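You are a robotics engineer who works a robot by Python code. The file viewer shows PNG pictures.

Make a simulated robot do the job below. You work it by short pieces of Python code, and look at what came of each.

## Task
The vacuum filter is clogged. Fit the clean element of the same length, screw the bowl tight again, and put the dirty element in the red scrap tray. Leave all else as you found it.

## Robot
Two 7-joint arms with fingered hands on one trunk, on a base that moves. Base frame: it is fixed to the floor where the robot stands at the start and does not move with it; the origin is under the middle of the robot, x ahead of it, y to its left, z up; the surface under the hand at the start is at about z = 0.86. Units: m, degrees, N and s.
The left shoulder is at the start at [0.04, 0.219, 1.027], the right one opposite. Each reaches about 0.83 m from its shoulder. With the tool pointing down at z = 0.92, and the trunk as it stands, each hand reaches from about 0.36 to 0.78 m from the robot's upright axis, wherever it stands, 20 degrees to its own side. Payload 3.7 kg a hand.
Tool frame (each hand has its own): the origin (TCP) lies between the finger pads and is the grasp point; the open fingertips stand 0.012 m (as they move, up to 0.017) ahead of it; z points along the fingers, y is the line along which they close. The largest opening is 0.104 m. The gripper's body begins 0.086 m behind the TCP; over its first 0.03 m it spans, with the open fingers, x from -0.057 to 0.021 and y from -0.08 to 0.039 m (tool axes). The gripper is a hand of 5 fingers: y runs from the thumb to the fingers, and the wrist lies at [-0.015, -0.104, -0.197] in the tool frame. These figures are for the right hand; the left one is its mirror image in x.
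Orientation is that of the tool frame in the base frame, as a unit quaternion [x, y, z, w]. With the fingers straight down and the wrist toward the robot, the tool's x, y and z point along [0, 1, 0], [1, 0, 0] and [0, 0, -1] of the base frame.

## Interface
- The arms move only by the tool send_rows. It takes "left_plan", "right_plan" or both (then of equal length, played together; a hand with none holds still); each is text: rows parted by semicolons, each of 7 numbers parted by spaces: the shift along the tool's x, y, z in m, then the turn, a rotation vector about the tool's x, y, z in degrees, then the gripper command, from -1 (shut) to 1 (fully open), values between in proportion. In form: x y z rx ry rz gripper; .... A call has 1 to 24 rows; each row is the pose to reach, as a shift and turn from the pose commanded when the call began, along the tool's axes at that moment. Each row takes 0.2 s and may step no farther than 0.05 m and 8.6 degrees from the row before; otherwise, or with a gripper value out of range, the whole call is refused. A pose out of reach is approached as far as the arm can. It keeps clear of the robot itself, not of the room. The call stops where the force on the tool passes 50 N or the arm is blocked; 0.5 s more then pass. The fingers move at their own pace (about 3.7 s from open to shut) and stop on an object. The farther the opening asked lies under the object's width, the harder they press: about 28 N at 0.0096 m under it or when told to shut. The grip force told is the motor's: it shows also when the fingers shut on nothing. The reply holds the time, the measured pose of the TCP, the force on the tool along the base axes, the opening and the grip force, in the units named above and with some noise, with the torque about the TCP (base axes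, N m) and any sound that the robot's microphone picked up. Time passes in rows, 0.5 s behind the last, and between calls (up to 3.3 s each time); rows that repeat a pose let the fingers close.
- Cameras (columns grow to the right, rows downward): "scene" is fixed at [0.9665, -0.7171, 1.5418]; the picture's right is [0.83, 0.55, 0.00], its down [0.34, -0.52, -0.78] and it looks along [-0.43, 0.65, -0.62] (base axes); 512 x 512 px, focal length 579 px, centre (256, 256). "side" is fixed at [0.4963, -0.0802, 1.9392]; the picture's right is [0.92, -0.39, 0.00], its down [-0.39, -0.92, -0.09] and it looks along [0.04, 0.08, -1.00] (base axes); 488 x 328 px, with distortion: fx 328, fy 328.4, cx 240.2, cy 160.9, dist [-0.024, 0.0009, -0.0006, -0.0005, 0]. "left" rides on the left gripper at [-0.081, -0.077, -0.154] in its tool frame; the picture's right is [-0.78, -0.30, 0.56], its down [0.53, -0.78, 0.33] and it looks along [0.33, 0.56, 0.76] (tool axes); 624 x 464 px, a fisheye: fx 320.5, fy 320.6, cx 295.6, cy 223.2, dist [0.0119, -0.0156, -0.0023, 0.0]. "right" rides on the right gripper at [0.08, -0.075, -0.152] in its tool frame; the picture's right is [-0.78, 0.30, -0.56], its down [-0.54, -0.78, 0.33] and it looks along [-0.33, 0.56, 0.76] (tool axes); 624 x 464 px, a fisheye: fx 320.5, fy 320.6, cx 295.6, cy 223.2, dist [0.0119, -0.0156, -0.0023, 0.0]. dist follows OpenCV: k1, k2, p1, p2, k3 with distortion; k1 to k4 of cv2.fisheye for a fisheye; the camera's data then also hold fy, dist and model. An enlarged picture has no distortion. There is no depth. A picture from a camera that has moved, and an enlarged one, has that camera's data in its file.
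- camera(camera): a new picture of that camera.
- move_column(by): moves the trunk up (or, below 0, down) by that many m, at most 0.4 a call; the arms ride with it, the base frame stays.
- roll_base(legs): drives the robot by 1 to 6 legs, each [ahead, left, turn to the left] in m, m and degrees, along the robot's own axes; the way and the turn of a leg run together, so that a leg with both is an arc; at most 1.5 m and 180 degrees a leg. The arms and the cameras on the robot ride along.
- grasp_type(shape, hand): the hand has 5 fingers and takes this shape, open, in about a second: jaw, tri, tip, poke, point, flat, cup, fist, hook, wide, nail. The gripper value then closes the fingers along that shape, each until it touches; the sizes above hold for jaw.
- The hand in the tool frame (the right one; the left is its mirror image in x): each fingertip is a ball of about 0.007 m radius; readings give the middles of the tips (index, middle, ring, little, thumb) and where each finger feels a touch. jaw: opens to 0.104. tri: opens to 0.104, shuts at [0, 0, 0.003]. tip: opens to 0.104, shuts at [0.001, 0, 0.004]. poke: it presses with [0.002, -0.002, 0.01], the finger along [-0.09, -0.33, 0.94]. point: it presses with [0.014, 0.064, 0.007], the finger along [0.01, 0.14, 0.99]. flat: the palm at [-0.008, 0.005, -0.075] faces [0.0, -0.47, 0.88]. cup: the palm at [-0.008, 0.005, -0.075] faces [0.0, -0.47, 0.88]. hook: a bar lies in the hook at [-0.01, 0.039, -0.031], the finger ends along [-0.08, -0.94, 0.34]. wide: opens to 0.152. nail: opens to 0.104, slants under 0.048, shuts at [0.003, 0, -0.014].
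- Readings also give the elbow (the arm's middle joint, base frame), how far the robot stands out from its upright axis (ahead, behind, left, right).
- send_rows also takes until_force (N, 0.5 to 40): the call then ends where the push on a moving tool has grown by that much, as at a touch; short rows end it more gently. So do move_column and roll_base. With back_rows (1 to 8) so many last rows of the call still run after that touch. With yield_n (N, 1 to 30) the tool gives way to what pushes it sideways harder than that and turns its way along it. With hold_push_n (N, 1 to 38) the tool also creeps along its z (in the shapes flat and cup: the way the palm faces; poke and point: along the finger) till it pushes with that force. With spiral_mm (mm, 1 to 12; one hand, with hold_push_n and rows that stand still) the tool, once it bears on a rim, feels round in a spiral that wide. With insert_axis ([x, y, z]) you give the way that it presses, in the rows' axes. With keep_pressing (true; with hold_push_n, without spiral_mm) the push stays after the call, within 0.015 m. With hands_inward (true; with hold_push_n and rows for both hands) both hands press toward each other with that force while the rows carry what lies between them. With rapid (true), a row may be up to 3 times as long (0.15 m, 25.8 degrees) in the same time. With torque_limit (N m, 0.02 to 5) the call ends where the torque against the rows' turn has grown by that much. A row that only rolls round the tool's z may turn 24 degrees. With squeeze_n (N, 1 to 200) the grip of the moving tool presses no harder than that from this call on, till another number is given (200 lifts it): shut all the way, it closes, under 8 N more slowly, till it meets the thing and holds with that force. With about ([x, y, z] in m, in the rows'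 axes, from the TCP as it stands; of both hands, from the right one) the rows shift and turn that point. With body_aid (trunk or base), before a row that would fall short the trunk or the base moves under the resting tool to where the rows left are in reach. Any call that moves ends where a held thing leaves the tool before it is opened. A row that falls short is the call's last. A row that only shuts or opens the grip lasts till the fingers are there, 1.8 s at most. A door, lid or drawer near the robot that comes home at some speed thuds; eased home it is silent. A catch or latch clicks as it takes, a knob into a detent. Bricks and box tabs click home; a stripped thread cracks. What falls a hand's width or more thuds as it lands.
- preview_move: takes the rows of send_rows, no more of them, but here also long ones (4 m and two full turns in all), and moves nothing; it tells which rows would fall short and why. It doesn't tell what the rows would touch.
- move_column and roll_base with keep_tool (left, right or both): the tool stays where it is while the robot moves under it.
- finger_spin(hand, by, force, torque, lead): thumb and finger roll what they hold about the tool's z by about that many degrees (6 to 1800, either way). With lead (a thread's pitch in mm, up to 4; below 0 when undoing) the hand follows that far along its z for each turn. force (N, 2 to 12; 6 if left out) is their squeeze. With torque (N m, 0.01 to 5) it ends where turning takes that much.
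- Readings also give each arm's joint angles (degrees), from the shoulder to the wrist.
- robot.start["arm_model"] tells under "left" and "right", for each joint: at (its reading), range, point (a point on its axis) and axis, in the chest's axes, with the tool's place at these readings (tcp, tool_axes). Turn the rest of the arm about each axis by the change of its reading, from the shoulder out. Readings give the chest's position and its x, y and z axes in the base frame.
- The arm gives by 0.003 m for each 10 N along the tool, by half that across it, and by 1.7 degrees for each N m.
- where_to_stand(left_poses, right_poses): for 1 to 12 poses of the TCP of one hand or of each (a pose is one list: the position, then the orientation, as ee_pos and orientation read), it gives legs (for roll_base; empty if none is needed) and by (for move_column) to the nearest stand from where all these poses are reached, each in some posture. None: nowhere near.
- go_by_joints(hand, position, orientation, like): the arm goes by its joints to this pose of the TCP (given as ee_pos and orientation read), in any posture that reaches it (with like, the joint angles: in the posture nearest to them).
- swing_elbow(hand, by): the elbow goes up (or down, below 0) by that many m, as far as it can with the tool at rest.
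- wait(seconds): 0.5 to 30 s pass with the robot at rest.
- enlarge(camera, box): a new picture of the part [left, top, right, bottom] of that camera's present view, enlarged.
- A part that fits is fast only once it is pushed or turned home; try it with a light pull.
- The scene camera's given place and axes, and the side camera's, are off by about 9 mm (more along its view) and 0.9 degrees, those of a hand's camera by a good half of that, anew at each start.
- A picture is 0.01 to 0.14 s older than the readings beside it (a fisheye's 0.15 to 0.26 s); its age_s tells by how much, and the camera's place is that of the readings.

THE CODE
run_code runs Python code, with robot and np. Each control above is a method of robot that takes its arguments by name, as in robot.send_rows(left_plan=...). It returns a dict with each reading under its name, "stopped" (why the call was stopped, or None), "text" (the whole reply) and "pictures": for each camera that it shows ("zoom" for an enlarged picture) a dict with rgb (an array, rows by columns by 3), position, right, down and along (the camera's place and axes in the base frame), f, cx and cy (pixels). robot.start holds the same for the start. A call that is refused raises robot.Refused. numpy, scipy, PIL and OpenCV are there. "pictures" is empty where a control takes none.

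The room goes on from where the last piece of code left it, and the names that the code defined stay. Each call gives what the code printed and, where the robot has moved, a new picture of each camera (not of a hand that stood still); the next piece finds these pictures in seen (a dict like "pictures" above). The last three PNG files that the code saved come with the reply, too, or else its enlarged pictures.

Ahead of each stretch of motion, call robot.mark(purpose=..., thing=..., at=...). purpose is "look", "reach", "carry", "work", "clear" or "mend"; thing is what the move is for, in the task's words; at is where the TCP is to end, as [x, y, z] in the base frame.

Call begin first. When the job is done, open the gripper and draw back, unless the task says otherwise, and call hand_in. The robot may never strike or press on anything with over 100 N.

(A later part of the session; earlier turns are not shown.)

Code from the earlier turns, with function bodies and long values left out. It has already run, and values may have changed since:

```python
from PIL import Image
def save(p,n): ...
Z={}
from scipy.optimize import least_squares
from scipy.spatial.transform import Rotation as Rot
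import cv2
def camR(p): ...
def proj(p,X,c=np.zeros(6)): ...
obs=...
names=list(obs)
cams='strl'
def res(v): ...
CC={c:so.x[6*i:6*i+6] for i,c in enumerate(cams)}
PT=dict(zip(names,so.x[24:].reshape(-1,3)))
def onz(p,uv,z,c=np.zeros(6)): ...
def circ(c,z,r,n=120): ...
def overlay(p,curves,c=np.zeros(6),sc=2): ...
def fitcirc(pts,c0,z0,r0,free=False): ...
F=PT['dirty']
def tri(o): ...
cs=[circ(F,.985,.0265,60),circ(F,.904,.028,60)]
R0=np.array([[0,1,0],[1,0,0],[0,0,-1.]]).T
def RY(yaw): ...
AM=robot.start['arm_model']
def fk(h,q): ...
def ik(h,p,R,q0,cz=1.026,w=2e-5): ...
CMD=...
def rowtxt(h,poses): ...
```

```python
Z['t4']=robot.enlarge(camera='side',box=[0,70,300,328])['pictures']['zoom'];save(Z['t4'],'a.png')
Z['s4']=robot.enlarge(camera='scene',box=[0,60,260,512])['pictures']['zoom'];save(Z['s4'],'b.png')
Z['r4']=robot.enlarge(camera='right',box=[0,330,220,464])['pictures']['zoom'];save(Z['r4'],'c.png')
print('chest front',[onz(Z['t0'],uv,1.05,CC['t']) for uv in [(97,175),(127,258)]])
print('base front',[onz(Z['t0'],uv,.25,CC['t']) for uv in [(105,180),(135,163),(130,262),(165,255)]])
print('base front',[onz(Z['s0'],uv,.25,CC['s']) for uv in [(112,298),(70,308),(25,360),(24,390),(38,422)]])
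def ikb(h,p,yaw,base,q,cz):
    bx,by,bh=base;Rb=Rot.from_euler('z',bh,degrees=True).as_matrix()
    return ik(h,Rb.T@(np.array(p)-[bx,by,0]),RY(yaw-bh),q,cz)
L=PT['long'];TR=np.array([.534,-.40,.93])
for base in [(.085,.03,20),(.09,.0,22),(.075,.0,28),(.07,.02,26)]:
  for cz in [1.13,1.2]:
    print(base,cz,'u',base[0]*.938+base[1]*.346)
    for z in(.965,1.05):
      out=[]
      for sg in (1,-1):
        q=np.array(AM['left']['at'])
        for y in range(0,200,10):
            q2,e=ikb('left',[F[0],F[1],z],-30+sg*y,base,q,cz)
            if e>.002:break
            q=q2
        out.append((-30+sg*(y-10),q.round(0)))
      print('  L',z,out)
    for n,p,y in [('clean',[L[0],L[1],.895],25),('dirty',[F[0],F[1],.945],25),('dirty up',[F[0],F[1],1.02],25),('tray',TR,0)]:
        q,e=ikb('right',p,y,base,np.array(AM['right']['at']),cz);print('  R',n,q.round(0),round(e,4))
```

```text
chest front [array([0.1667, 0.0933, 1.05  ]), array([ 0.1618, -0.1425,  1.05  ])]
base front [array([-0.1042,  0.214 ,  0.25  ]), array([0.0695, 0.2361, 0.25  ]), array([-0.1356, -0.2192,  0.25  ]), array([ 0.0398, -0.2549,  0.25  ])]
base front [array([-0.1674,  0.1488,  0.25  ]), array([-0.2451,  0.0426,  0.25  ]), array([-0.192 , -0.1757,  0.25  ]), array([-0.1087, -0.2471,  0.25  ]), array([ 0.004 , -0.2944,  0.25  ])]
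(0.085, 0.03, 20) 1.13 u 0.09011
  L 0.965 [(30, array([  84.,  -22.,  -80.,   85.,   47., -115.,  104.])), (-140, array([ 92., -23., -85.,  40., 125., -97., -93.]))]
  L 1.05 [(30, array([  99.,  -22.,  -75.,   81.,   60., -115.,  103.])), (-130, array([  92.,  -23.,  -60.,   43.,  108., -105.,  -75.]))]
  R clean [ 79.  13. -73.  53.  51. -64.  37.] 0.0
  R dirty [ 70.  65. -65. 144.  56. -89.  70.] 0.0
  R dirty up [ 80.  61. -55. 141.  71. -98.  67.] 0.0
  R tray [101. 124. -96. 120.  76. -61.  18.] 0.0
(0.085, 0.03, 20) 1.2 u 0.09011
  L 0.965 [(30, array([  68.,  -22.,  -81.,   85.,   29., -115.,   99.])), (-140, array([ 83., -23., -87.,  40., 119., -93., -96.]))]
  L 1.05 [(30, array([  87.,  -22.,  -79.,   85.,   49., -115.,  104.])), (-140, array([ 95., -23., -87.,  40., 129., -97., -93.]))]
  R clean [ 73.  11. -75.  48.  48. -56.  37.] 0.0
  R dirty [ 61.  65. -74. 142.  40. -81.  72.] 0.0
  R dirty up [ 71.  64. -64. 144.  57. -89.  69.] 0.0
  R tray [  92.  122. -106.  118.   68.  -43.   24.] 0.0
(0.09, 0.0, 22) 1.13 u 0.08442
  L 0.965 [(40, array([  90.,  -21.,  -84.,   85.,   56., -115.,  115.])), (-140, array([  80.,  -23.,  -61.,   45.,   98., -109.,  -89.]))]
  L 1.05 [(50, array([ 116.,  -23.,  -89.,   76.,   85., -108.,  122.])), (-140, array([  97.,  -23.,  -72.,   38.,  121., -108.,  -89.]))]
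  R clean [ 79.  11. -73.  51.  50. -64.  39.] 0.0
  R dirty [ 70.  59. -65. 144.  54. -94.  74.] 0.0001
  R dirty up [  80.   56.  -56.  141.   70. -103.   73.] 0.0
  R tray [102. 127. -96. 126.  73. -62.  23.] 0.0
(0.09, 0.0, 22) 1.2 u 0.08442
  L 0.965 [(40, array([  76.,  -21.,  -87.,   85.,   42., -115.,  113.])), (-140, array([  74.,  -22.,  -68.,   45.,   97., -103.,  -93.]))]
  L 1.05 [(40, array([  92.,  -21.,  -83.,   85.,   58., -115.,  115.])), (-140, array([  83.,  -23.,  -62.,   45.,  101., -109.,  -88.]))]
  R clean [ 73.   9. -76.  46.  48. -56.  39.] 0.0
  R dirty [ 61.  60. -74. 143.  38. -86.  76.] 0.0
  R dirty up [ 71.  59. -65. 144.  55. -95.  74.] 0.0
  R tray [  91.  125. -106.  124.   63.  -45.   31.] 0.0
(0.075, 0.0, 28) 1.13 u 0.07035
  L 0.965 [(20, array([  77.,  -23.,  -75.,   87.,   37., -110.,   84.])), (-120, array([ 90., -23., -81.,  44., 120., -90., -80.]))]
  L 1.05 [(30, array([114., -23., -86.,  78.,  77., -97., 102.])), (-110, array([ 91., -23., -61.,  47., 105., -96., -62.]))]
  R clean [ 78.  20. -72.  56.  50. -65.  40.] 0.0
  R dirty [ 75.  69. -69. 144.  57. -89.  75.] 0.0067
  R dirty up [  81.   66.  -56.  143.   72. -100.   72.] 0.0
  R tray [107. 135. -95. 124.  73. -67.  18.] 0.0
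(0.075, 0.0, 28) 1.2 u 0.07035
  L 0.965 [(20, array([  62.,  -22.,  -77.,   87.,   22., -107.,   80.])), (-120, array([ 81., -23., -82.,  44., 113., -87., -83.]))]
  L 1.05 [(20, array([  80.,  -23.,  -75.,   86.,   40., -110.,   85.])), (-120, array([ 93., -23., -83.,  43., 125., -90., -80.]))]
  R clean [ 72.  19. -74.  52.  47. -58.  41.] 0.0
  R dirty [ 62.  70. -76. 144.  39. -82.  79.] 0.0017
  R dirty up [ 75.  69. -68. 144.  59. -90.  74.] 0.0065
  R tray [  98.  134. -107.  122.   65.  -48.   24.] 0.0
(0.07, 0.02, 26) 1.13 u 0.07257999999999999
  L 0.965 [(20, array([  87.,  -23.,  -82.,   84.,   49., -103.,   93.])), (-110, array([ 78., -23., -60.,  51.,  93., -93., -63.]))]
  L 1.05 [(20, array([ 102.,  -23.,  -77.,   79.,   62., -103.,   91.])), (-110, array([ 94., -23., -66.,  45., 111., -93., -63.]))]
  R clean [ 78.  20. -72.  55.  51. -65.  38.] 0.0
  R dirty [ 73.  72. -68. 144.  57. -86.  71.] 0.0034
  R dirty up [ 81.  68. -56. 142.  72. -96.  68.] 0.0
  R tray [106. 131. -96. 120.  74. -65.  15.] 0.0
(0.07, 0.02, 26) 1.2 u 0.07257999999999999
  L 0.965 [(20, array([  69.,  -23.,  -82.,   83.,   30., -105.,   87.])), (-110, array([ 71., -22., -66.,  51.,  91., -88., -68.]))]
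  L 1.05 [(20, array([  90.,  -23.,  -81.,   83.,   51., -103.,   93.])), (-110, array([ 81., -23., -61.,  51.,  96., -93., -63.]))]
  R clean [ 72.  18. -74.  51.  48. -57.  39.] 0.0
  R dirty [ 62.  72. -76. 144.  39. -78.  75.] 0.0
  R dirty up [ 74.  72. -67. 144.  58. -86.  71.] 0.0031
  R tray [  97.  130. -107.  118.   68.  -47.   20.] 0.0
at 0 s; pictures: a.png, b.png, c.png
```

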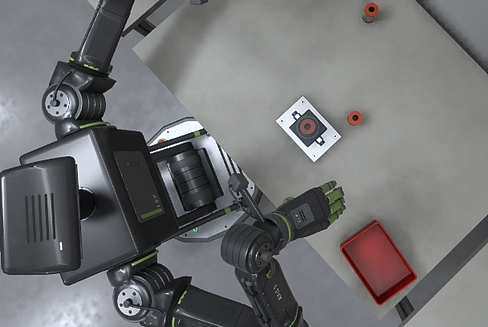

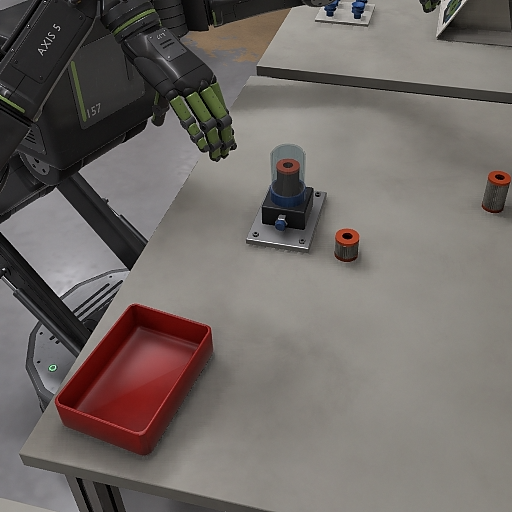

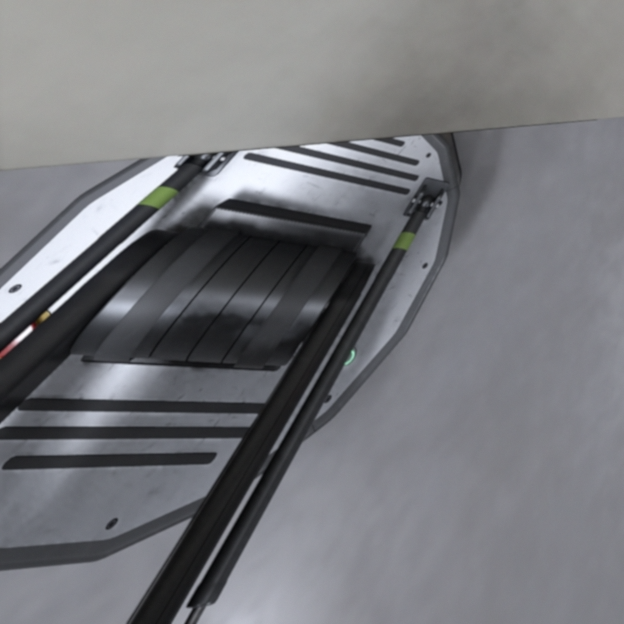

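```python
def pose(p,y): return [float(v) for v in list(p)+list(Rot.from_matrix(RY(y)).as_quat())]
r=robot.where_to_stand(left_poses=[pose([F[0],F[1],z],y) for z in(.965,1.05) for y in(-120,-45,30)],right_poses=[pose([L[0],L[1],.895],30),pose([F[0],F[1],.945],30),pose([F[0],F[1],1.02],30),pose(TR,0)])
print(r['text'])
for base in [(.09,.0,12),(.09,.03,10),(.08,.06,5),(.08,.08,0),(.08,.0,18),(.085,.03,14)]:
  for cz in [1.16]:
    print(base,cz,'u',base[0]*.938+base[1]*.346)
    for z in(.965,1.05):
      out=[]
      for sg in (1,-1):
        q=np.array(AM['left']['at'])
        for y in range(0,200,10):
            q2,e=ikb('left',[F[0],F[1],z],-30+sg*y,base,q,cz)
            if e>.002:break
            q=q2
        out.append((-30+sg*(y-10),q.round(0)))
      print('  L',z,out)
    for n,p,y in [('clean',[L[0],L[1],.895],25),('dirty',[F[0],F[1],.945],25),('dirty up',[F[0],F[1],1.02],25),('tray',TR,0)]:
        q,e=ikb('right',p,y,base,np.array(AM['right']['at']),cz);print('  R',n,q.round(0),round(e,4))
```

```text
legs: [[0.15, -0.075, 0.0], [0.0, 0.0, 30.0]]
by: 0.0
(0.09, 0.0, 12) 1.16 u 0.08442
  L 0.965 [(90, array([ 101.,  -23., -102.,   66.,   95., -115.,  163.])), (-190, array([  94.,  -23.,  -99.,   38.,  125., -115., -137.]))]
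  L 1.05 [(80, array([ 115.,  -21., -100.,   68.,  102., -115.,  151.])), (-180, array([ 108.,  -22., -108.,   37.,  147., -115., -130.]))]
  R clean [ 81. -14. -73.  16.  56. -51.  22.] 0.0002
  R dirty [ 68.  46. -71. 136.  47. -90.  69.] 0.0
  R dirty up [ 77.  44. -62. 135.  60. -98.  68.] 0.0
  R tray [   1.   35.   43.  122.   43. -104.   -2.] 0.0
(0.09, 0.03, 10) 1.16 u 0.0948
  L 0.965 [(70, array([  98.,  -22.,  -98.,   71.,   83., -115.,  150.])), (-180, array([  88.,  -23.,  -86.,   36.,  115., -115., -124.]))]
  L 1.05 [(70, array([ 113.,  -22.,  -97.,   69.,   95., -115.,  145.])), (-170, array([  99.,  -20.,  -85.,   37.,  128., -115., -112.]))]
  R clean [ 79.  -8. -74.  28.  55. -54.  25.] 0.0001
  R dirty [ 67.  51. -69. 137.  48. -87.  65.] 0.0
  R dirty up [ 76.  48. -61. 136.  62. -95.  64.] 0.0
  R tray [ 85. 107. -93. 117.  72. -48.  27.] 0.0
(0.08, 0.06, 5) 1.16 u 0.0958
  L 0.965 [(70, array([  98.,  -23.,  -99.,   66.,   84., -115.,  150.])), (-180, array([  89.,  -23.,  -88.,   31.,  117., -114., -125.]))]
  L 1.05 [(70, array([ 113.,  -23.,  -99.,   64.,   97., -115.,  145.])), (-170, array([  99.,  -20.,  -85.,   32.,  127., -115., -112.]))]
  R clean [ 81. -19. -69.   8.  60. -48.   9.] 0.0022
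  R dirty [ 67.  50. -69. 133.  50. -82.  57.] 0.0
  R dirty up [ 76.  48. -61. 132.  63. -91.  56.] 0.0
  R tray [ 79.  98. -87. 108.  76. -47.  21.] 0.0
(0.08, 0.08, 0) 1.16 u 0.10271999999999999
  L 0.965 [(70, array([  99.,  -21., -100.,   65.,   87., -115.,  152.])), (-190, array([  92.,  -23.,  -96.,   29.,  124., -115., -133.]))]
  L 1.05 [(70, array([ 114.,  -22., -102.,   63.,  100., -115.,  147.])), (-180, array([ 104.,  -21., -104.,   30.,  143., -115., -123.]))]
  R clean [ 81. -22. -69.   8.  60. -46.   6.] 0.0095
  R dirty [ 68.  48. -69. 129.  52. -80.  52.] 0.0
  R dirty up [ 76.  45. -61. 128.  64. -88.  51.] 0.0
  R tray [ 74.  90. -80. 102.  79. -48.  16.] 0.0
(0.08, 0.0, 18) 1.16 u 0.07504
  L 0.965 [(60, array([  93.,  -23.,  -92.,   75.,   68., -115.,  135.])), (-150, array([  80.,  -22.,  -64.,   40.,   98., -111., -100.]))]
  L 1.05 [(60, array([ 108.,  -23.,  -90.,   72.,   81., -115.,  131.])), (-150, array([  92.,  -23.,  -67.,   35.,  111., -114.,  -98.]))]
  R clean [ 78.   0. -74.  34.  53. -56.  31.] 0.0
  R dirty [ 67.  54. -69. 139.  47. -90.  71.] 0.0
  R dirty up [ 76.  52. -61. 138.  62. -98.  69.] 0.0
  R tray [  -1.   32.   54.  123.   41. -108.   -7.] 0.0
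(0.085, 0.03, 14) 1.16 u 0.09011
  L 0.965 [(50, array([  91.,  -21.,  -91.,   79.,   64., -115.,  130.])), (-160, array([  86.,  -23.,  -79.,   36.,  113., -109., -109.]))]
  L 1.05 [(50, array([ 106.,  -21.,  -87.,   76.,   77., -115.,  127.])), (-150, array([  88.,  -22.,  -58.,   40.,  102., -115.,  -91.]))]
  R clean [ 78.   0. -74.  38.  53. -57.  30.] 0.0
  R dirty [ 67.  56. -69. 139.  48. -86.  67.] 0.0
  R dirty up [ 76.  54. -60. 138.  63. -95.  65.] 0.0
  R tray [ 90. 113. -96. 118.  72. -49.  25.] 0.0
at 0 s; pictures: scene, side
```

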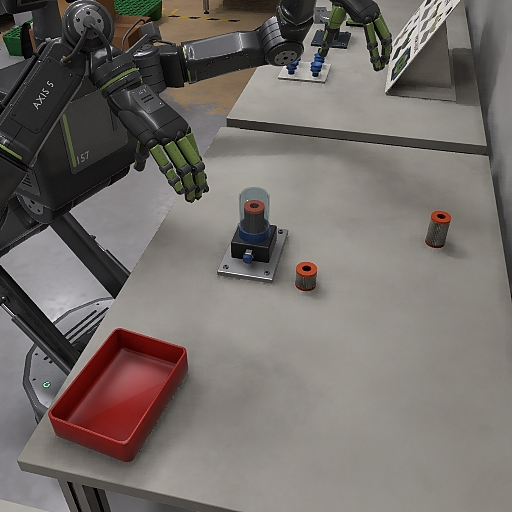

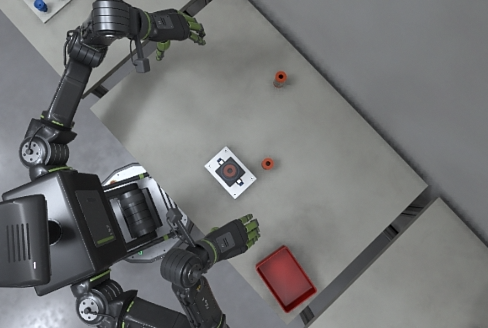

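```python
ST={}
def sync(r,show=('left','right')):
    global ST
    ST={**ST,**r}
    for h in('left','right'):
        if h+'_ee_pos' in r: CMD[h]=(np.array(r[h+'_ee_pos']),Rot.from_quat(r[h+'_orientation']).as_matrix())
    if show:
        hide=[h for h in('left','right') if h not in show]
        print('\n'.join(l for l in r['text'].split('\n') if not any(l.startswith(h+'_') for h in hide) and not l.startswith(('stands','chest axes','trunk'))));print('--')
    return r
robot.mark(purpose='reach',thing='bowl',at=[float(F[0]),float(F[1]),.967])
sync(robot.move_column(by=.11),None)
sync(robot.roll_base(legs=[[.07,-.02,0]]))
sync(robot.grasp_type(shape='tri',hand='right'),['right'])
for z in(.967,1.06):
  r=robot.preview_move(right_plan=rowtxt('right',[([F[0],F[1],z],RY(y),1) for y in range(-75,151,15)]));print(r['text'])
r=robot.preview_move(left_plan=rowtxt('left',[([L[0],L[1],z],RY(0),1) for z in(.98,.895,1.02)]));print(r['text'])
```

```text
time_s: 3.7
left_ee_pos: [0.5782, 0.2838, 1.2317]
left_orientation: [0.707, 0.708, -0.002, -0.001]
left_wrist_force: [-0.6, 0.4, -0.7]
left_wrist_torque: [-0.02, -0.02, 0.01]
left_width: 0.1037
left_gripper_force: 0.2
left_shape: jaw
left_fingertips: [[-0.006, 0.0581, 0.0027], [0.0108, 0.0588, 0.0044], [0.0284, 0.0602, -0.0001], [0.0435, 0.057, -0.0184], [0.0007, -0.0589, 0.0021]]
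left_joint angles: [98.7, 43.7, -40.6, 86.1, 65.6, -115.5, 27.9]
left_elbow: [0.3453, 0.409, 1.19]
right_ee_pos: [0.5164, -0.1878, 1.1882]
right_orientation: [0.708, 0.707, -0.001, -0.001]
right_wrist_force: [0.7, -0.2, -0.1]
right_wrist_torque: [0.0, 0.01, -0.02]
right_width: 0.1036
right_gripper_force: 0.1
right_shape: jaw
right_fingertips: [[0.0059, 0.0577, 0.003], [-0.0103, 0.0588, 0.0038], [-0.0282, 0.0599, -0.0002], [-0.0429, 0.0572, -0.0188], [-0.0005, -0.059, 0.0022]]
right_joint angles: [101.2, 38.6, -52.0, 108.6, 76.2, -115.5, 60.1]
right_elbow: [0.3636, -0.4267, 1.1994]
robot x, y, heading: [0.0738, -0.017, -0.4]
chest position: [0.0749, -0.0192, 1.1375]
--
time_s: 4.6
right_ee_pos: [0.5155, -0.1871, 1.188]
right_orientation: [0.708, 0.707, -0.001, 0.0]
right_wrist_force: [0.4, 0.1, -0.7]
right_wrist_torque: [-0.01, -0.03, 0.01]
right_width: 0.1022
right_gripper_force: 0.2
right_shape: tri
right_fingertips: [[0.0081, 0.0573, 0.0028], [-0.0089, 0.0589, 0.0038], [-0.025, -0.0065, -0.0515], [-0.0353, -0.0089, -0.0551], [-0.0005, -0.059, 0.0022]]
right_joint angles: [101.1, 38.6, -52.1, 108.5, 76.1, -115.4, 60.0]
right_elbow: [0.3636, -0.4267, 1.1994]
robot x, y, heading: [0.0735, -0.017, -0.4]
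chest position: [0.0739, -0.0192, 1.1374]
--
every row is in reach
right fingertips at the last pose, as now bent (base frame): [[0.446, -0.007, 0.965], [0.454, 0.008, 0.964], [0.519, -0.011, 1.02], [0.526, -0.003, 1.023], [0.552, -0.059, 0.966]]
every row is in reach
right fingertips at the last pose, as now bent (base frame): [[0.446, -0.008, 1.058], [0.454, 0.008, 1.057], [0.519, -0.011, 1.113], [0.526, -0.003, 1.116], [0.552, -0.059, 1.059]]
every row is in reach
left fingertips at the last pose, as now bent (base frame): [[0.825, 0.181, 1.018], [0.826, 0.198, 1.017], [0.827, 0.215, 1.021], [0.824, 0.23, 1.04], [0.708, 0.188, 1.019]]
at 5 s; pictures: scene, right, left, side
```

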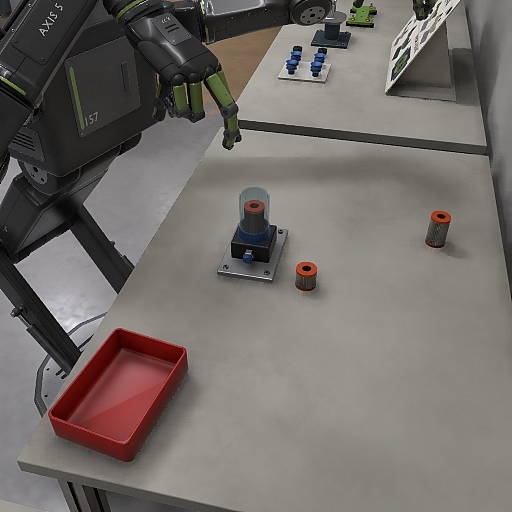

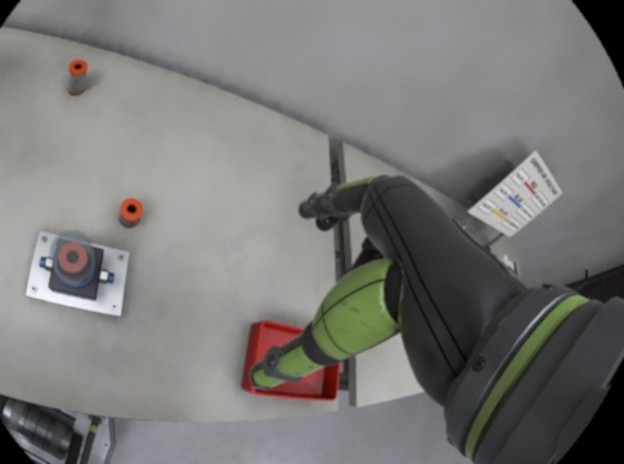

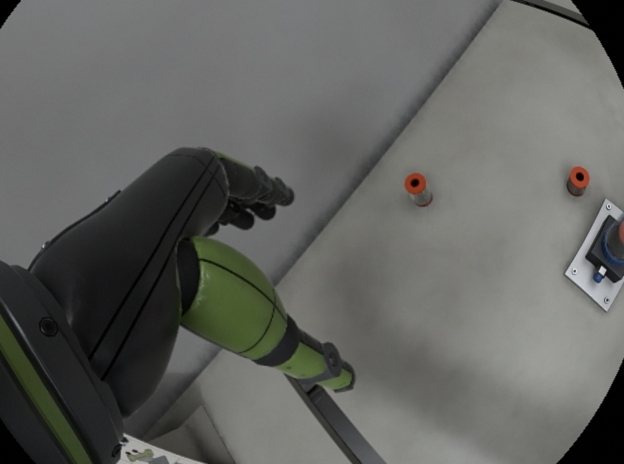

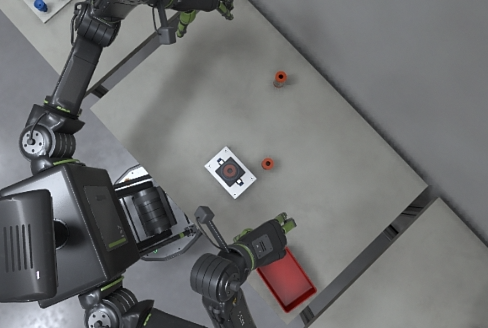

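```python
from scipy.interpolate import PchipInterpolator
def yawof(R): return np.degrees(np.arctan2(R[1,1],R[0,1]))
GR={'left':1.,'right':1.}
def g_of(w): return float(np.clip(2*w/.104-1,-1,1))
def path(h,wps,yaw=None,g=None,n=None,step=.035,gspan=(0,.8),Rend=None):
    p0,Rc=CMD[h];P=np.array([p0]+[np.array(w,float) for w in wps])
    d=np.r_[0,np.cumsum(np.maximum(np.linalg.norm(np.diff(P,axis=0),axis=1),1e-5))]
    I=PchipInterpolator(d/d[-1],P)
    R1=Rend if Rend is not None else RY(yawof(Rc) if yaw is None else yaw)
    rv=Rot.from_matrix(Rc.T@R1).as_rotvec()
    if n is None:n=int(max(3,np.ceil(d[-1]/step*1.25),np.ceil(np.degrees(np.linalg.norm(rv))/8.2*1.25)))
    t=np.arange(1,n+1)/n;s=.5*t+.5*(3*t*t-2*t**3)
    g0=GR[h];g=g0 if g is None else g
    return [(I(a),Rc@Rot.from_rotvec(rv*a).as_matrix(),g0+(g-g0)*np.clip((b-gspan[0])/(gspan[1]-gspan[0]),0,1)) for a,b in zip(s,t)]
def run(left=None,right=None,show=True,**kw):
    a={};hs=[]
    for h,p in(('left',left),('right',right)):
        if p is not None:
            a[h+'_plan']=p if isinstance(p,str) else rowtxt(h,p);hs.append(h)
    r=robot.send_rows(**a,**kw)
    for h in hs: GR[h]=float(a[h+'_plan'].split()[-1])
    return sync(r,hs if show else None)
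def zoom(cam,X,half,key=None):
    p=robot.camera(camera=cam)['pictures'][cam];c={'scene':'s','side':'t','right':'r','left':'l'}[cam]
    u,v=proj(p,np.array(X,float),CC[c]);H,W=p['rgb'].shape[:2]
    hv=half*.67 if cam=='side' else half
    z=robot.enlarge(camera=cam,box=[int(max(0,u-half)),int(max(0,v-hv)),int(min(W,u+half)),int(min(H,v+hv))])['pictures']['zoom']
    if key:Z[key]=z;save(z,key+'.png')
    return z
zoom('right',L,40,'r5');zoom('right',PT['short'],40,'r6');zoom('right',F,50,'r7');zoom('left',L,40,'l5');zoom('left',PT['short'],35,'l6')
run(right=path('right',[[F[0]+.003,F[1]-.03,1.07],[F[0],F[1],1.015]],yaw=-60,g=g_of(.082)))
zoom('right',F,110,'r8');zoom('scene',F+[0,0,.04],70,'s8');zoom('left',F,60,'l8')
```

```text
time_s: 7.8
right_ee_pos: [0.5017, -0.0284, 1.0156]
right_orientation: [0.966, 0.259, 0.0, 0.001]
right_wrist_force: [0.3, -0.7, -0.4]
right_wrist_torque: [0.03, -0.01, -0.01]
right_width: 0.0812
right_gripper_force: 0.0
right_shape: tri
right_fingertips: [[0.008, 0.0473, 0.006], [-0.0086, 0.0417, 0.0039], [-0.0249, -0.0064, -0.0574], [-0.0355, -0.0078, -0.0633], [0.0002, -0.0387, 0.0044]]
right_joint angles: [120.1, 1.3, -107.6, 95.4, 98.6, -103.3, 145.5]
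right_elbow: [0.3892, -0.2245, 1.2902]
right joints allow a turn about the tool's z of: [60.0, -290.0]
robot x, y, heading: [0.0735, -0.017, -0.4]
chest position: [0.0746, -0.0178, 1.138]
--
at 8 s; pictures: scene, right, side, r8.png, s8.png, l8.png
```

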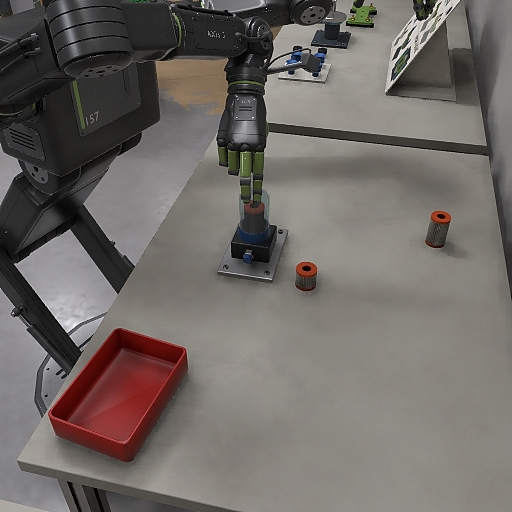

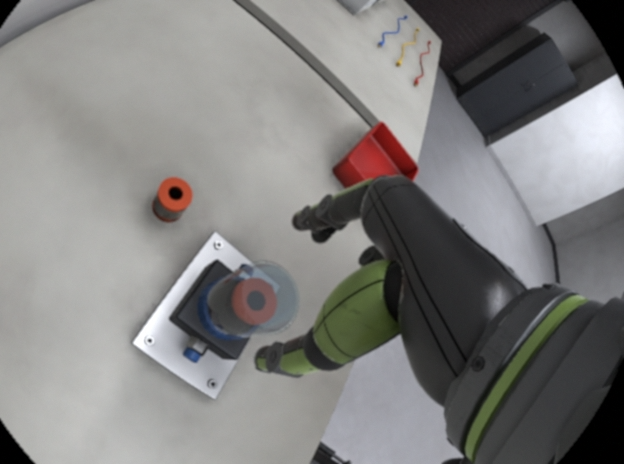

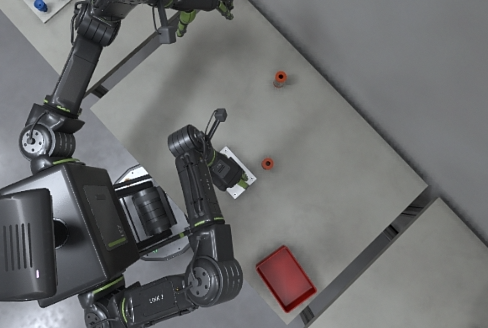

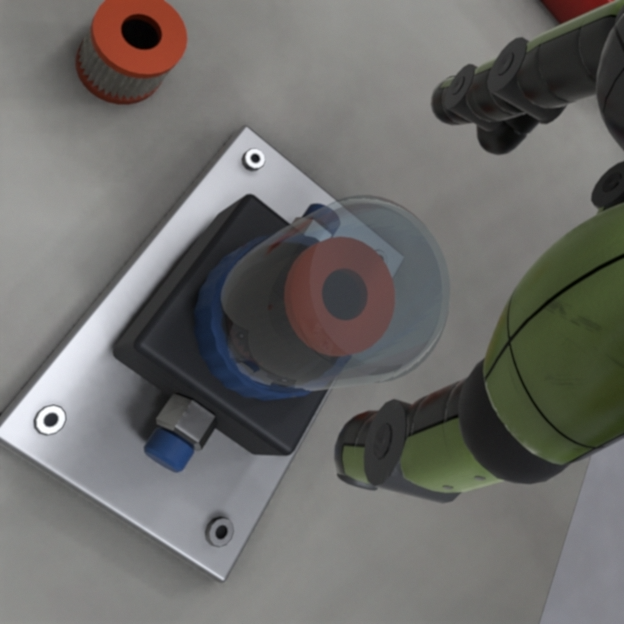

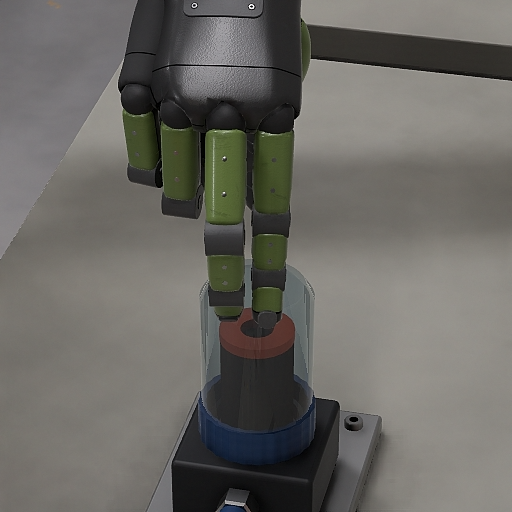

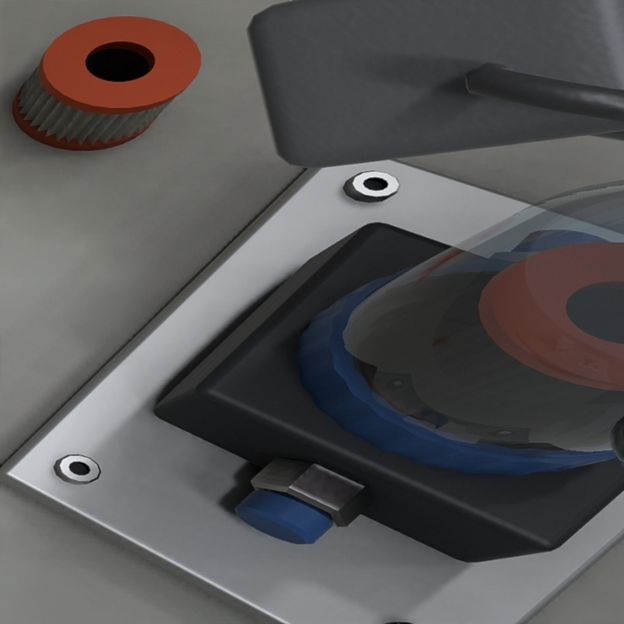

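```python
obs['dirty']['r8']=(345,294);obs['short']['r8']=(141,31);obs['A']['r8']=(50,420);obs['B']['r8']=(254,159);obs['C']['r8']=(222,533)
obs['short']['l8']=(120,61);obs['A']['l8']=(77,468);obs['B']['l8']=(376,184)
KNOWN=[]
def res(v):
    C={c:v[6*i:6*i+6] for i,c in enumerate(cams)}; P=v[24:].reshape(-1,3); r=[]
    for n,X in zip(names,P):
        for k,uv in obs[n].items(): r+=list((proj(Z[k],X,C[k[0]])-uv)/(1.0 if k[0] in'st' else 2.0))
    for k,X,uv,s in KNOWN: r+=list((proj(Z[k],X,C[k[0]])-uv)/s)
    for c in cams:
        s=1 if c in 'st' else .55
        r+=list(C[c][:3]/(np.array([.005,.005,.01])*s))+list(C[c][3:]/np.radians(.55*s))
    return np.array(r)
def bundle():
    global CC,PT,names
    names=list(obs)
    so=least_squares(res,np.r_[np.zeros(24),np.tile([.5,0,.9],len(names))]); CC={c:so.x[6*i:6*i+6] for i,c in enumerate(cams)}
    PT=dict(zip(names,so.x[24:].reshape(-1,3)));print(CC);print(PT);print(np.round(so.fun,1))
    print(np.sqrt(np.diag(np.linalg.inv(so.jac.T@so.jac)))[24:33].reshape(-1,3))
bundle()
def tips(h): return CMD[h][0]+np.array(ST[h+'_fingertips'])@CMD[h][1].T
T=tips('right');print(proj(Z['r8'],T,CC['r']),proj(Z['s8'],T,CC['s']))
def ball(p,X,r=.007):
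    d=X-p['position'];d/=np.linalg.norm(d);a=np.cross(d,[0,0,1]);a/=np.linalg.norm(a);b=np.cross(d,a);t=np.linspace(0,2*np.pi,24)[:,None]
    return X+r*(np.cos(t)*a+np.sin(t)*b)
Image.fromarray(overlay(Z['r8'],[ball(Z['r8'],X) for X in T]+[circ(PT['dirty'],PT['dirty'][2]+.02,.0265,60)],CC['r'])).save('a.png')
Image.fromarray(overlay(Z['s8'],[ball(Z['s8'],X) for X in T],CC['s'])).save('b.png')
Image.fromarray(np.hstack([overlay(Z[k],[circ(PT['long'],PT['long'][2],.018,40),PT['long'][None]],CC[k[0]],1) for k in('r5','l5')])).save('c.png')
```

```text
{'s': array([-0.0016,  0.0032,  0.0146, -0.0122, -0.0015, -0.0043]), 't': array([ 0.003 ,  0.0018,  0.0064, -0.0025,  0.0096, -0.006 ]), 'r': array([-0.0005, -0.0047, -0.0134, -0.0002,  0.0006,  0.0076]), 'l': array([-0.0017,  0.0041,  0.0077, -0.0075, -0.0079,  0.0013])}
{'dirty': array([ 0.5007, -0.0226,  0.9657]), 'short': array([ 0.6213, -0.044 ,  0.8965]), 'long': array([0.7653, 0.1935, 0.9207]), 'A': array([0.5141, 0.0479, 0.8736]), 'B': array([ 0.5568, -0.0676,  0.874 ]), 'C': array([0.4451, 0.0222, 0.8742]), 'D': array([ 0.4879, -0.0934,  0.8741])}
[-0.   0.   0.3  0.4 -0.4 -0.2 -0.1  0.   0.2 -0.  -0.4 -0.1  0.1  0.2  0.1  0.2  0.2 -0.3 -0.2 -0.5 -0.5  0.3 -0.1 -0.  -0.1 -0.1  0.5 -0.1 -0.1
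  0.2 -0.1  0.3  0.2  0.   0.1 -0.1  0.4  0.4 -0.3  0.1  0.3 -0.3 -0.2  0.1  0.1  0.1 -0.5 -0.3  0.6 -0.3  0.7 -0.5 -0.4  0.1 -0.2 -0.   0.4  0.1
  0.3  0.3 -0.1  0.  -0.1  0.3  0.2  0.1 -0.1 -0.1  0.2 -0.2 -0.3  0.6  1.5 -1.3 -0.2 -0.4  0.6  0.4  0.6 -0.3  1.  -0.6 -0.2 -1.7 -2.4 -0.   0.1
  1.4 -0.6  1.5  1.4 -1.4 -1.5  0.2]
[[0.0008 0.0008 0.0029]
 [0.0007 0.0008 0.0031]
 [0.0016 0.0016 0.0032]]
[[459.9683 100.7804]
 [501.6491 142.2738]
 [682.9926 278.8742]
 [739.3856 303.4721]
 [388.9699 396.8022]] [[262.4508 313.6059]
 [225.6558 301.1177]
 [195.9519 122.5402]
 [171.9454 108.2003]
 [257.4485 208.0379]]
at 8 s; pictures: a.png, b.png, c.png
```

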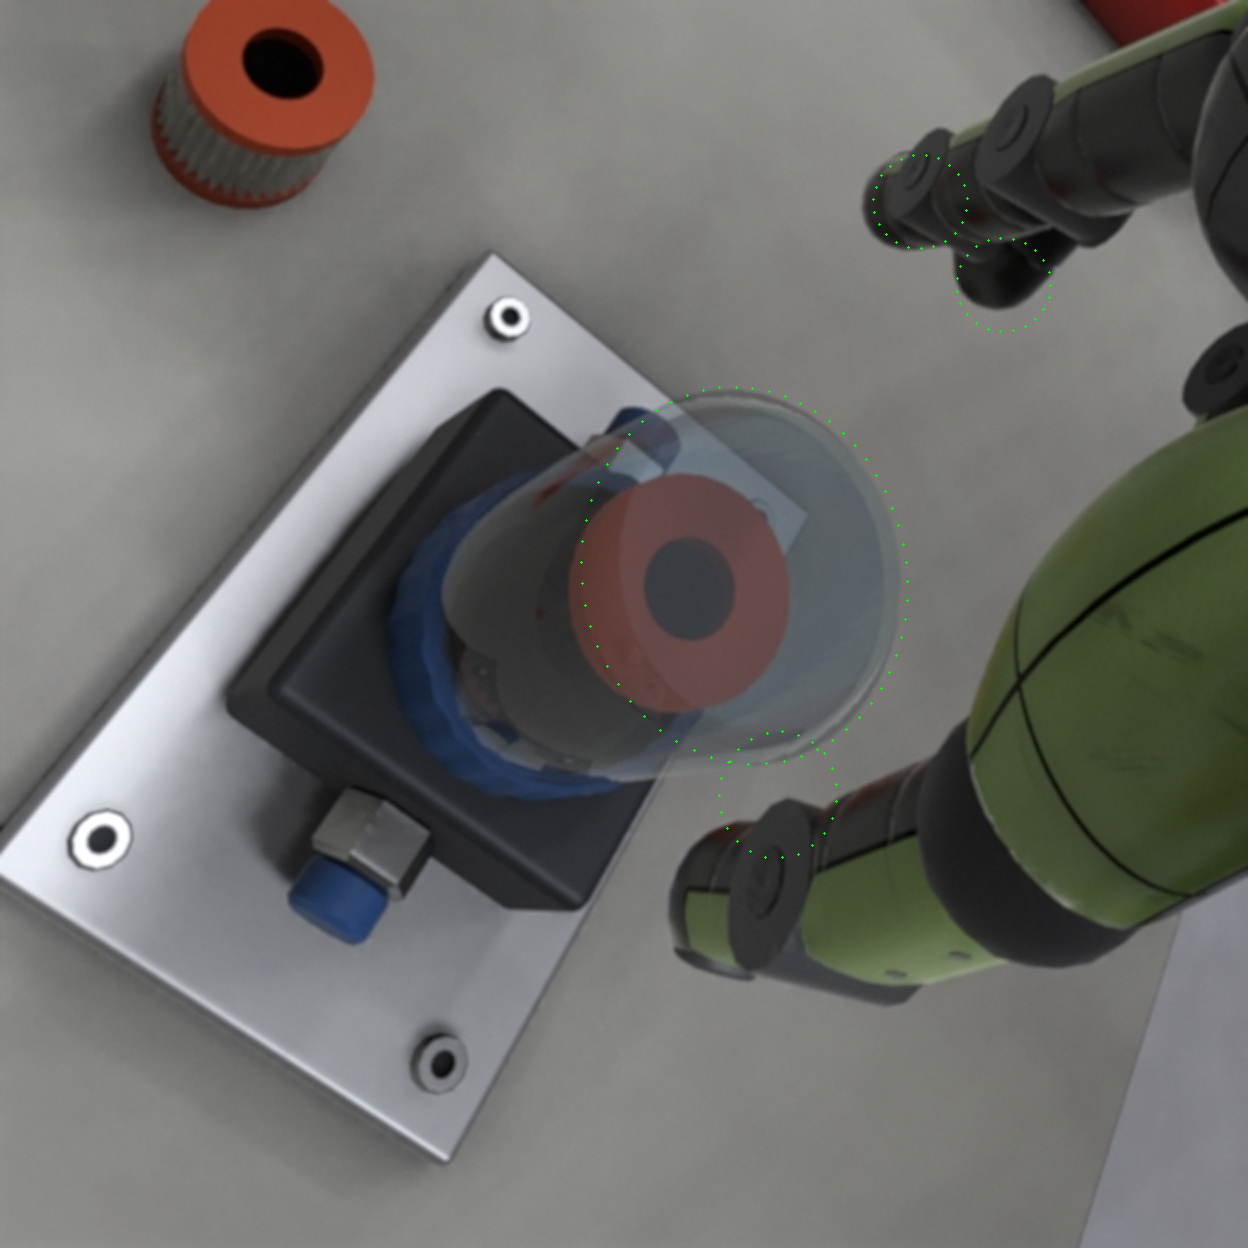

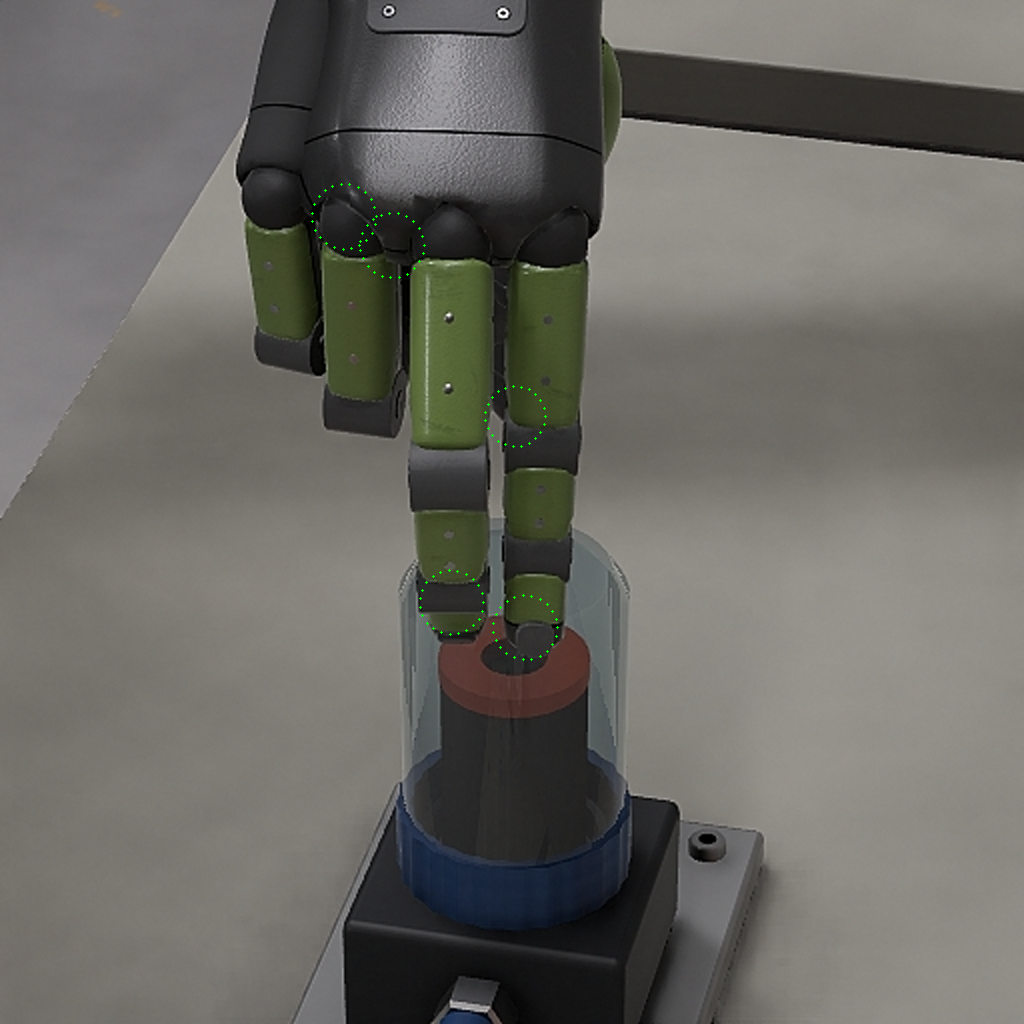

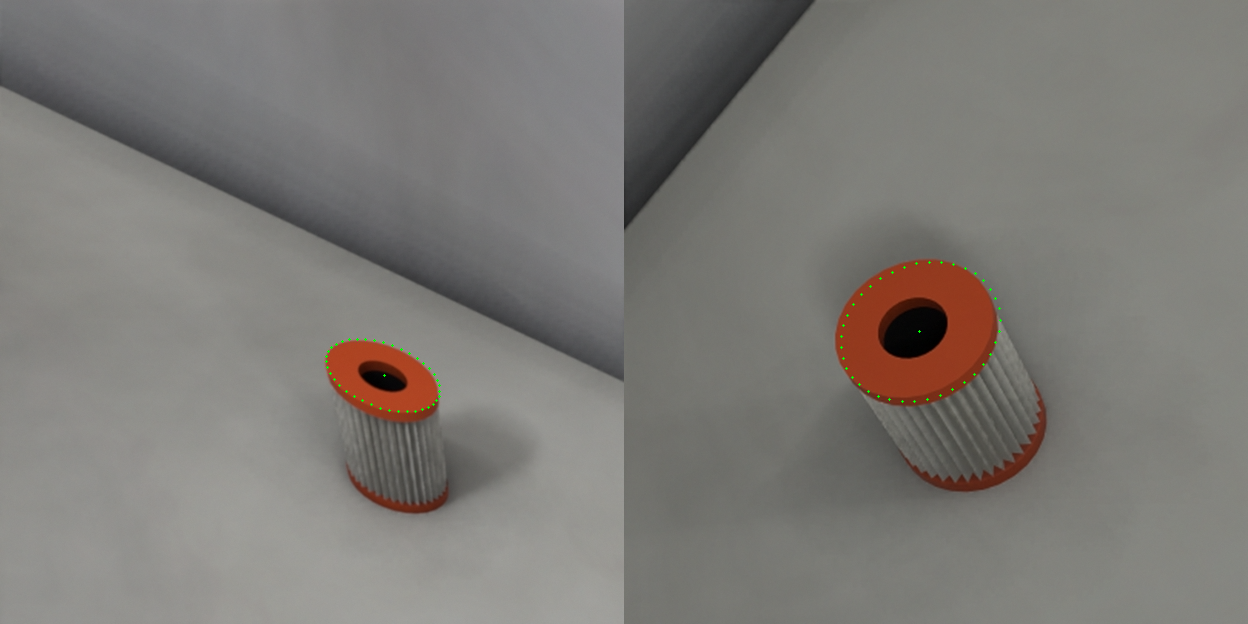

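```python
r=robot.camera(camera='right');print(r['text']);print([k for k in r])
obs['long']['r5']=(382.5,376);obs['long']['l5']=(913-624,327.5)
p0,Rc=CMD['right']
Tn=p0+np.array([[.008,.0473,.006],[-.0086,.047,.006],[0,-.048,.004]])@Rc.T
print(proj(Z['r8'],Tn,CC['r']),proj(Z['r8'],Tn),proj(Z['s8'],Tn,CC['s']))
zoom('right',F,110,'r9');zoom('scene',F+[0,0,.04],70,'s9')
Image.fromarray(np.hstack([overlay(Z[k],[np.array(list(PT.values()))],CC[k[0]],1) for k in('r6','r7','l6')])).save('c.png')
```

```text
taken
['stopped', 'text', 'taken', 'pictures']
[[459.9683 100.7804]
 [501.7063 130.3646]
 [377.2629 437.1327]] [[460.1352  84.1546]
 [504.198  116.3003]
 [367.691  442.2603]] [[262.4508 313.6059]
 [224.7708 311.802 ]
 [258.3048 197.085 ]]
at 8 s; pictures: r9.png, s9.png, c.png
```

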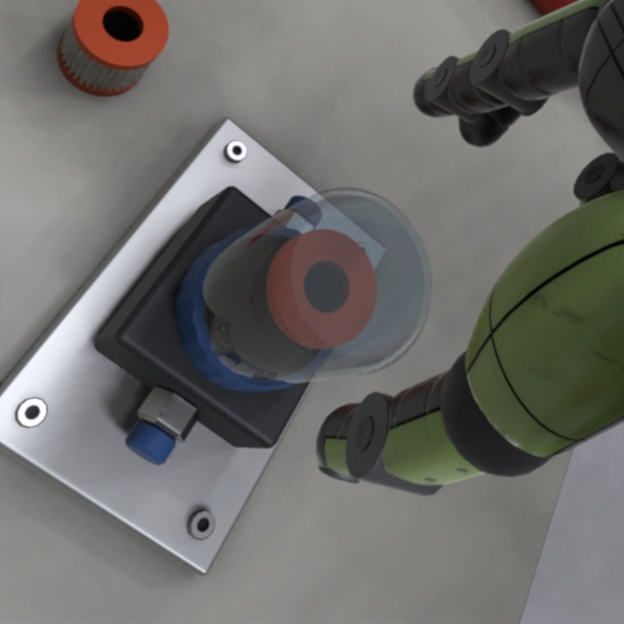

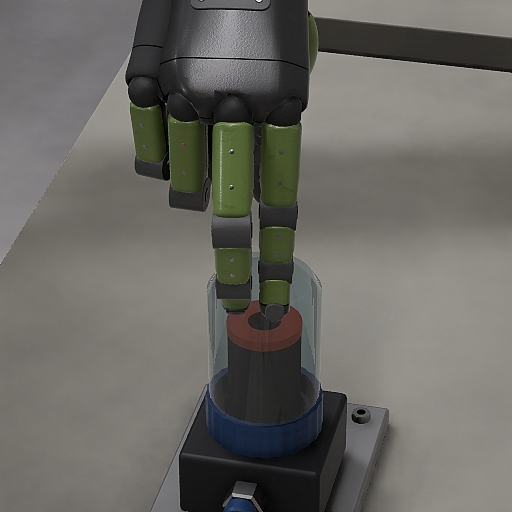

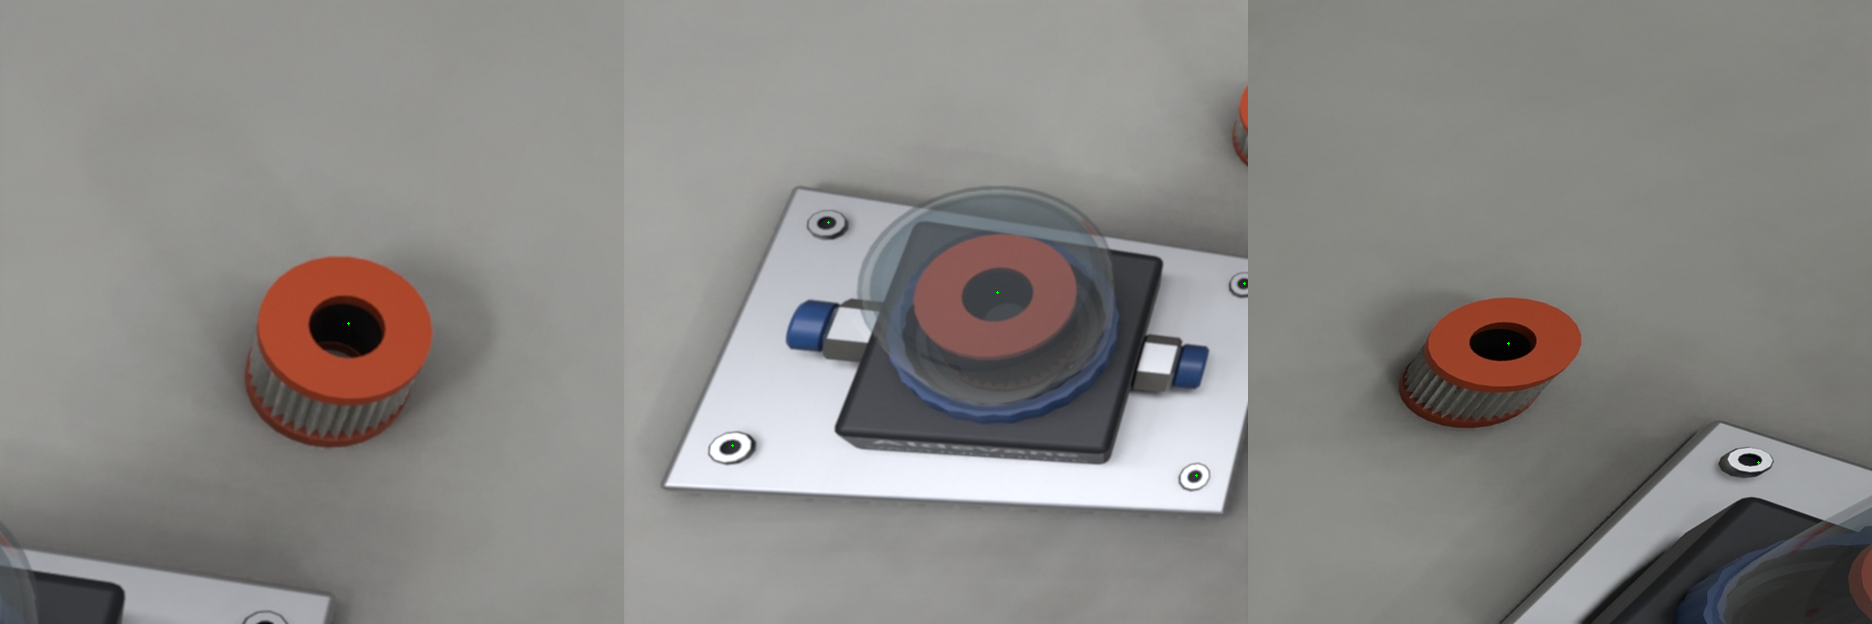

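```python
KNOWN+= [('r8',Tn[0],(453,103),4),('r8',Tn[1],(499,133),4),('r8',Tn[2],(366,447),5),('s8',Tn[0],(267,316),3),('s8',Tn[1],(229,309),3)]
obs['dirty']['r7']=(997.5-624,294);obs['short']['r6']=(346.5,326.5);obs['short']['l6']=(1503-1248,342)
bundle()
F=PT['dirty'];L=PT['long']
assert np.linalg.norm(F-[.5007,-.0226,.9657])<.005
ZG=F[2]+.020-.013
robot.mark(purpose='reach',thing='bowl',at=[float(F[0]),float(F[1]),float(ZG)])
pl=path('right',[[F[0],F[1],1.003],[F[0],F[1],ZG]],yaw=-60,n=6)
r=run(right=pl,until_force=8)
if not r['stopped']:
    run(right='0 0 0 0 0 0 -1; 0 0 0 0 0 0 -1; 0 0 0 0 0 0 -1',squeeze_n=25)
zoom('right',F,110,'ra');zoom('scene',F+[0,0,.02],70,'sa')
```

```text
{'s': array([-0.0024,  0.0044,  0.0133, -0.0108, -0.0015, -0.0032]), 't': array([ 0.0033,  0.0023,  0.0051, -0.0029,  0.0097, -0.0075]), 'r': array([ 0.0012, -0.0054, -0.0126, -0.0002, -0.0011,  0.0056]), 'l': array([-0.0009,  0.0038,  0.0067, -0.0092, -0.0074, -0.0009])}
{'dirty': array([ 0.5008, -0.0239,  0.967 ]), 'short': array([ 0.6211, -0.0449,  0.8972]), 'long': array([0.7651, 0.1929, 0.921 ]), 'A': array([0.5138, 0.0465, 0.8751]), 'B': array([ 0.5566, -0.0689,  0.8752]), 'C': array([0.4452, 0.0208, 0.8762]), 'D': array([ 0.4879, -0.0947,  0.8754])}
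[ 0.2  0.1  0.5  0.4 -0.4  0.4 -0.  -0.4  0.1 -0.3 -0.5 -0.1 -0.1 -0.1 -0.2  0.2  0.   0.8  0.1 -0.3 -0.5 -0.6 -1.4  0.5  0.3 -0.5  1.7  0.4  0.
  0.1 -0.1 -0.2  0.2 -0.1 -1.  -0.5  0.6 -0.4  1.   1.  -0.3  0.8 -0.2 -0.2  0.   0.1  0.4  0.1 -0.4 -0.1 -0.3 -0.7 -0.1  0.8  0.1 -0.  -0.7 -0.1
  0.8 -0.4  0.9 -0.7 -0.8  0.  -0.4  0.2  0.6 -0.   0.3 -0.1 -0.1 -0.1 -0.   1.   0.5 -0.  -0.1 -0.1  0.3 -0.4  0.7  0.  -0.3 -0.   0.8 -1.1 -1.
 -0.6 -0.8  1.2 -0.5  0.9  1.3 -1.1 -0.2 -0.3  0.7  0.5  0.5 -0.3  1.  -0.8  0.4 -1.9 -2.3 -0.  -0.2  1.1 -0.3  1.4  1.2 -1.8 -1.4 -0.2]
[[0.0005 0.0006 0.0009]
 [0.0006 0.0006 0.0011]
 [0.0011 0.001  0.0015]]
time_s: 10.0
right_ee_pos: [0.4976, -0.0241, 0.9747]
right_orientation: [0.966, 0.259, 0.001, 0.0]
right_wrist_force: [-1.0, 1.0, -0.2]
right_wrist_torque: [0.01, 0.01, -0.02]
right_width: 0.0811
right_gripper_force: 0.0
right_shape: tri
right_fingertips: [[0.0091, 0.0485, 0.0035], [-0.0088, 0.0483, 0.004], [-0.0255, -0.0073, -0.055], [-0.0354, -0.0081, -0.0615], [-0.0002, -0.049, 0.0029]]
right_joint angles: [115.8, -0.3, -110.1, 96.5, 95.7, -100.6, 149.3]
right_elbow: [0.3979, -0.2217, 1.2712]
right joints allow a turn about the tool's z of: [60.0, -300.0]
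robot x, y, heading: [0.0735, -0.017, -0.4]
chest position: [0.0747, -0.0177, 1.138]
--
time_s: 12.5
right_ee_pos: [0.4977, -0.0239, 0.9747]
right_orientation: [0.966, 0.26, 0.001, 0.0]
right_wrist_force: [-1.1, -1.3, 0.7]
right_mean force: [-0.26, -0.27, 0.01]
right_wrist_torque: [0.05, 0.04, -0.05]
right_width: 0.0437
right_gripper_force: 24.6
right_shape: tri
right_fingertips: [[0.0091, 0.0313, 0.0031], [-0.0084, 0.0318, 0.0038], [-0.0245, -0.0075, -0.0624], [-0.036, -0.0081, -0.0683], [0.0003, -0.0306, 0.0016]]
right_touch: [[0.0072, 0.0273, 0.0043], [-0.0063, 0.0272, 0.0037], -, -, [0.0009, -0.026, 0.0028]]
right_joint angles: [115.8, -0.4, -110.1, 96.3, 95.7, -100.7, 149.2]
right_elbow: [0.3979, -0.2217, 1.2712]
right joints allow a turn about the tool's z of: [60.0, -300.0]
robot x, y, heading: [0.0735, -0.017, -0.4]
chest position: [0.0745, -0.0179, 1.138]
--
at 13 s; pictures: scene, right, side, ra.png, sa.png
```

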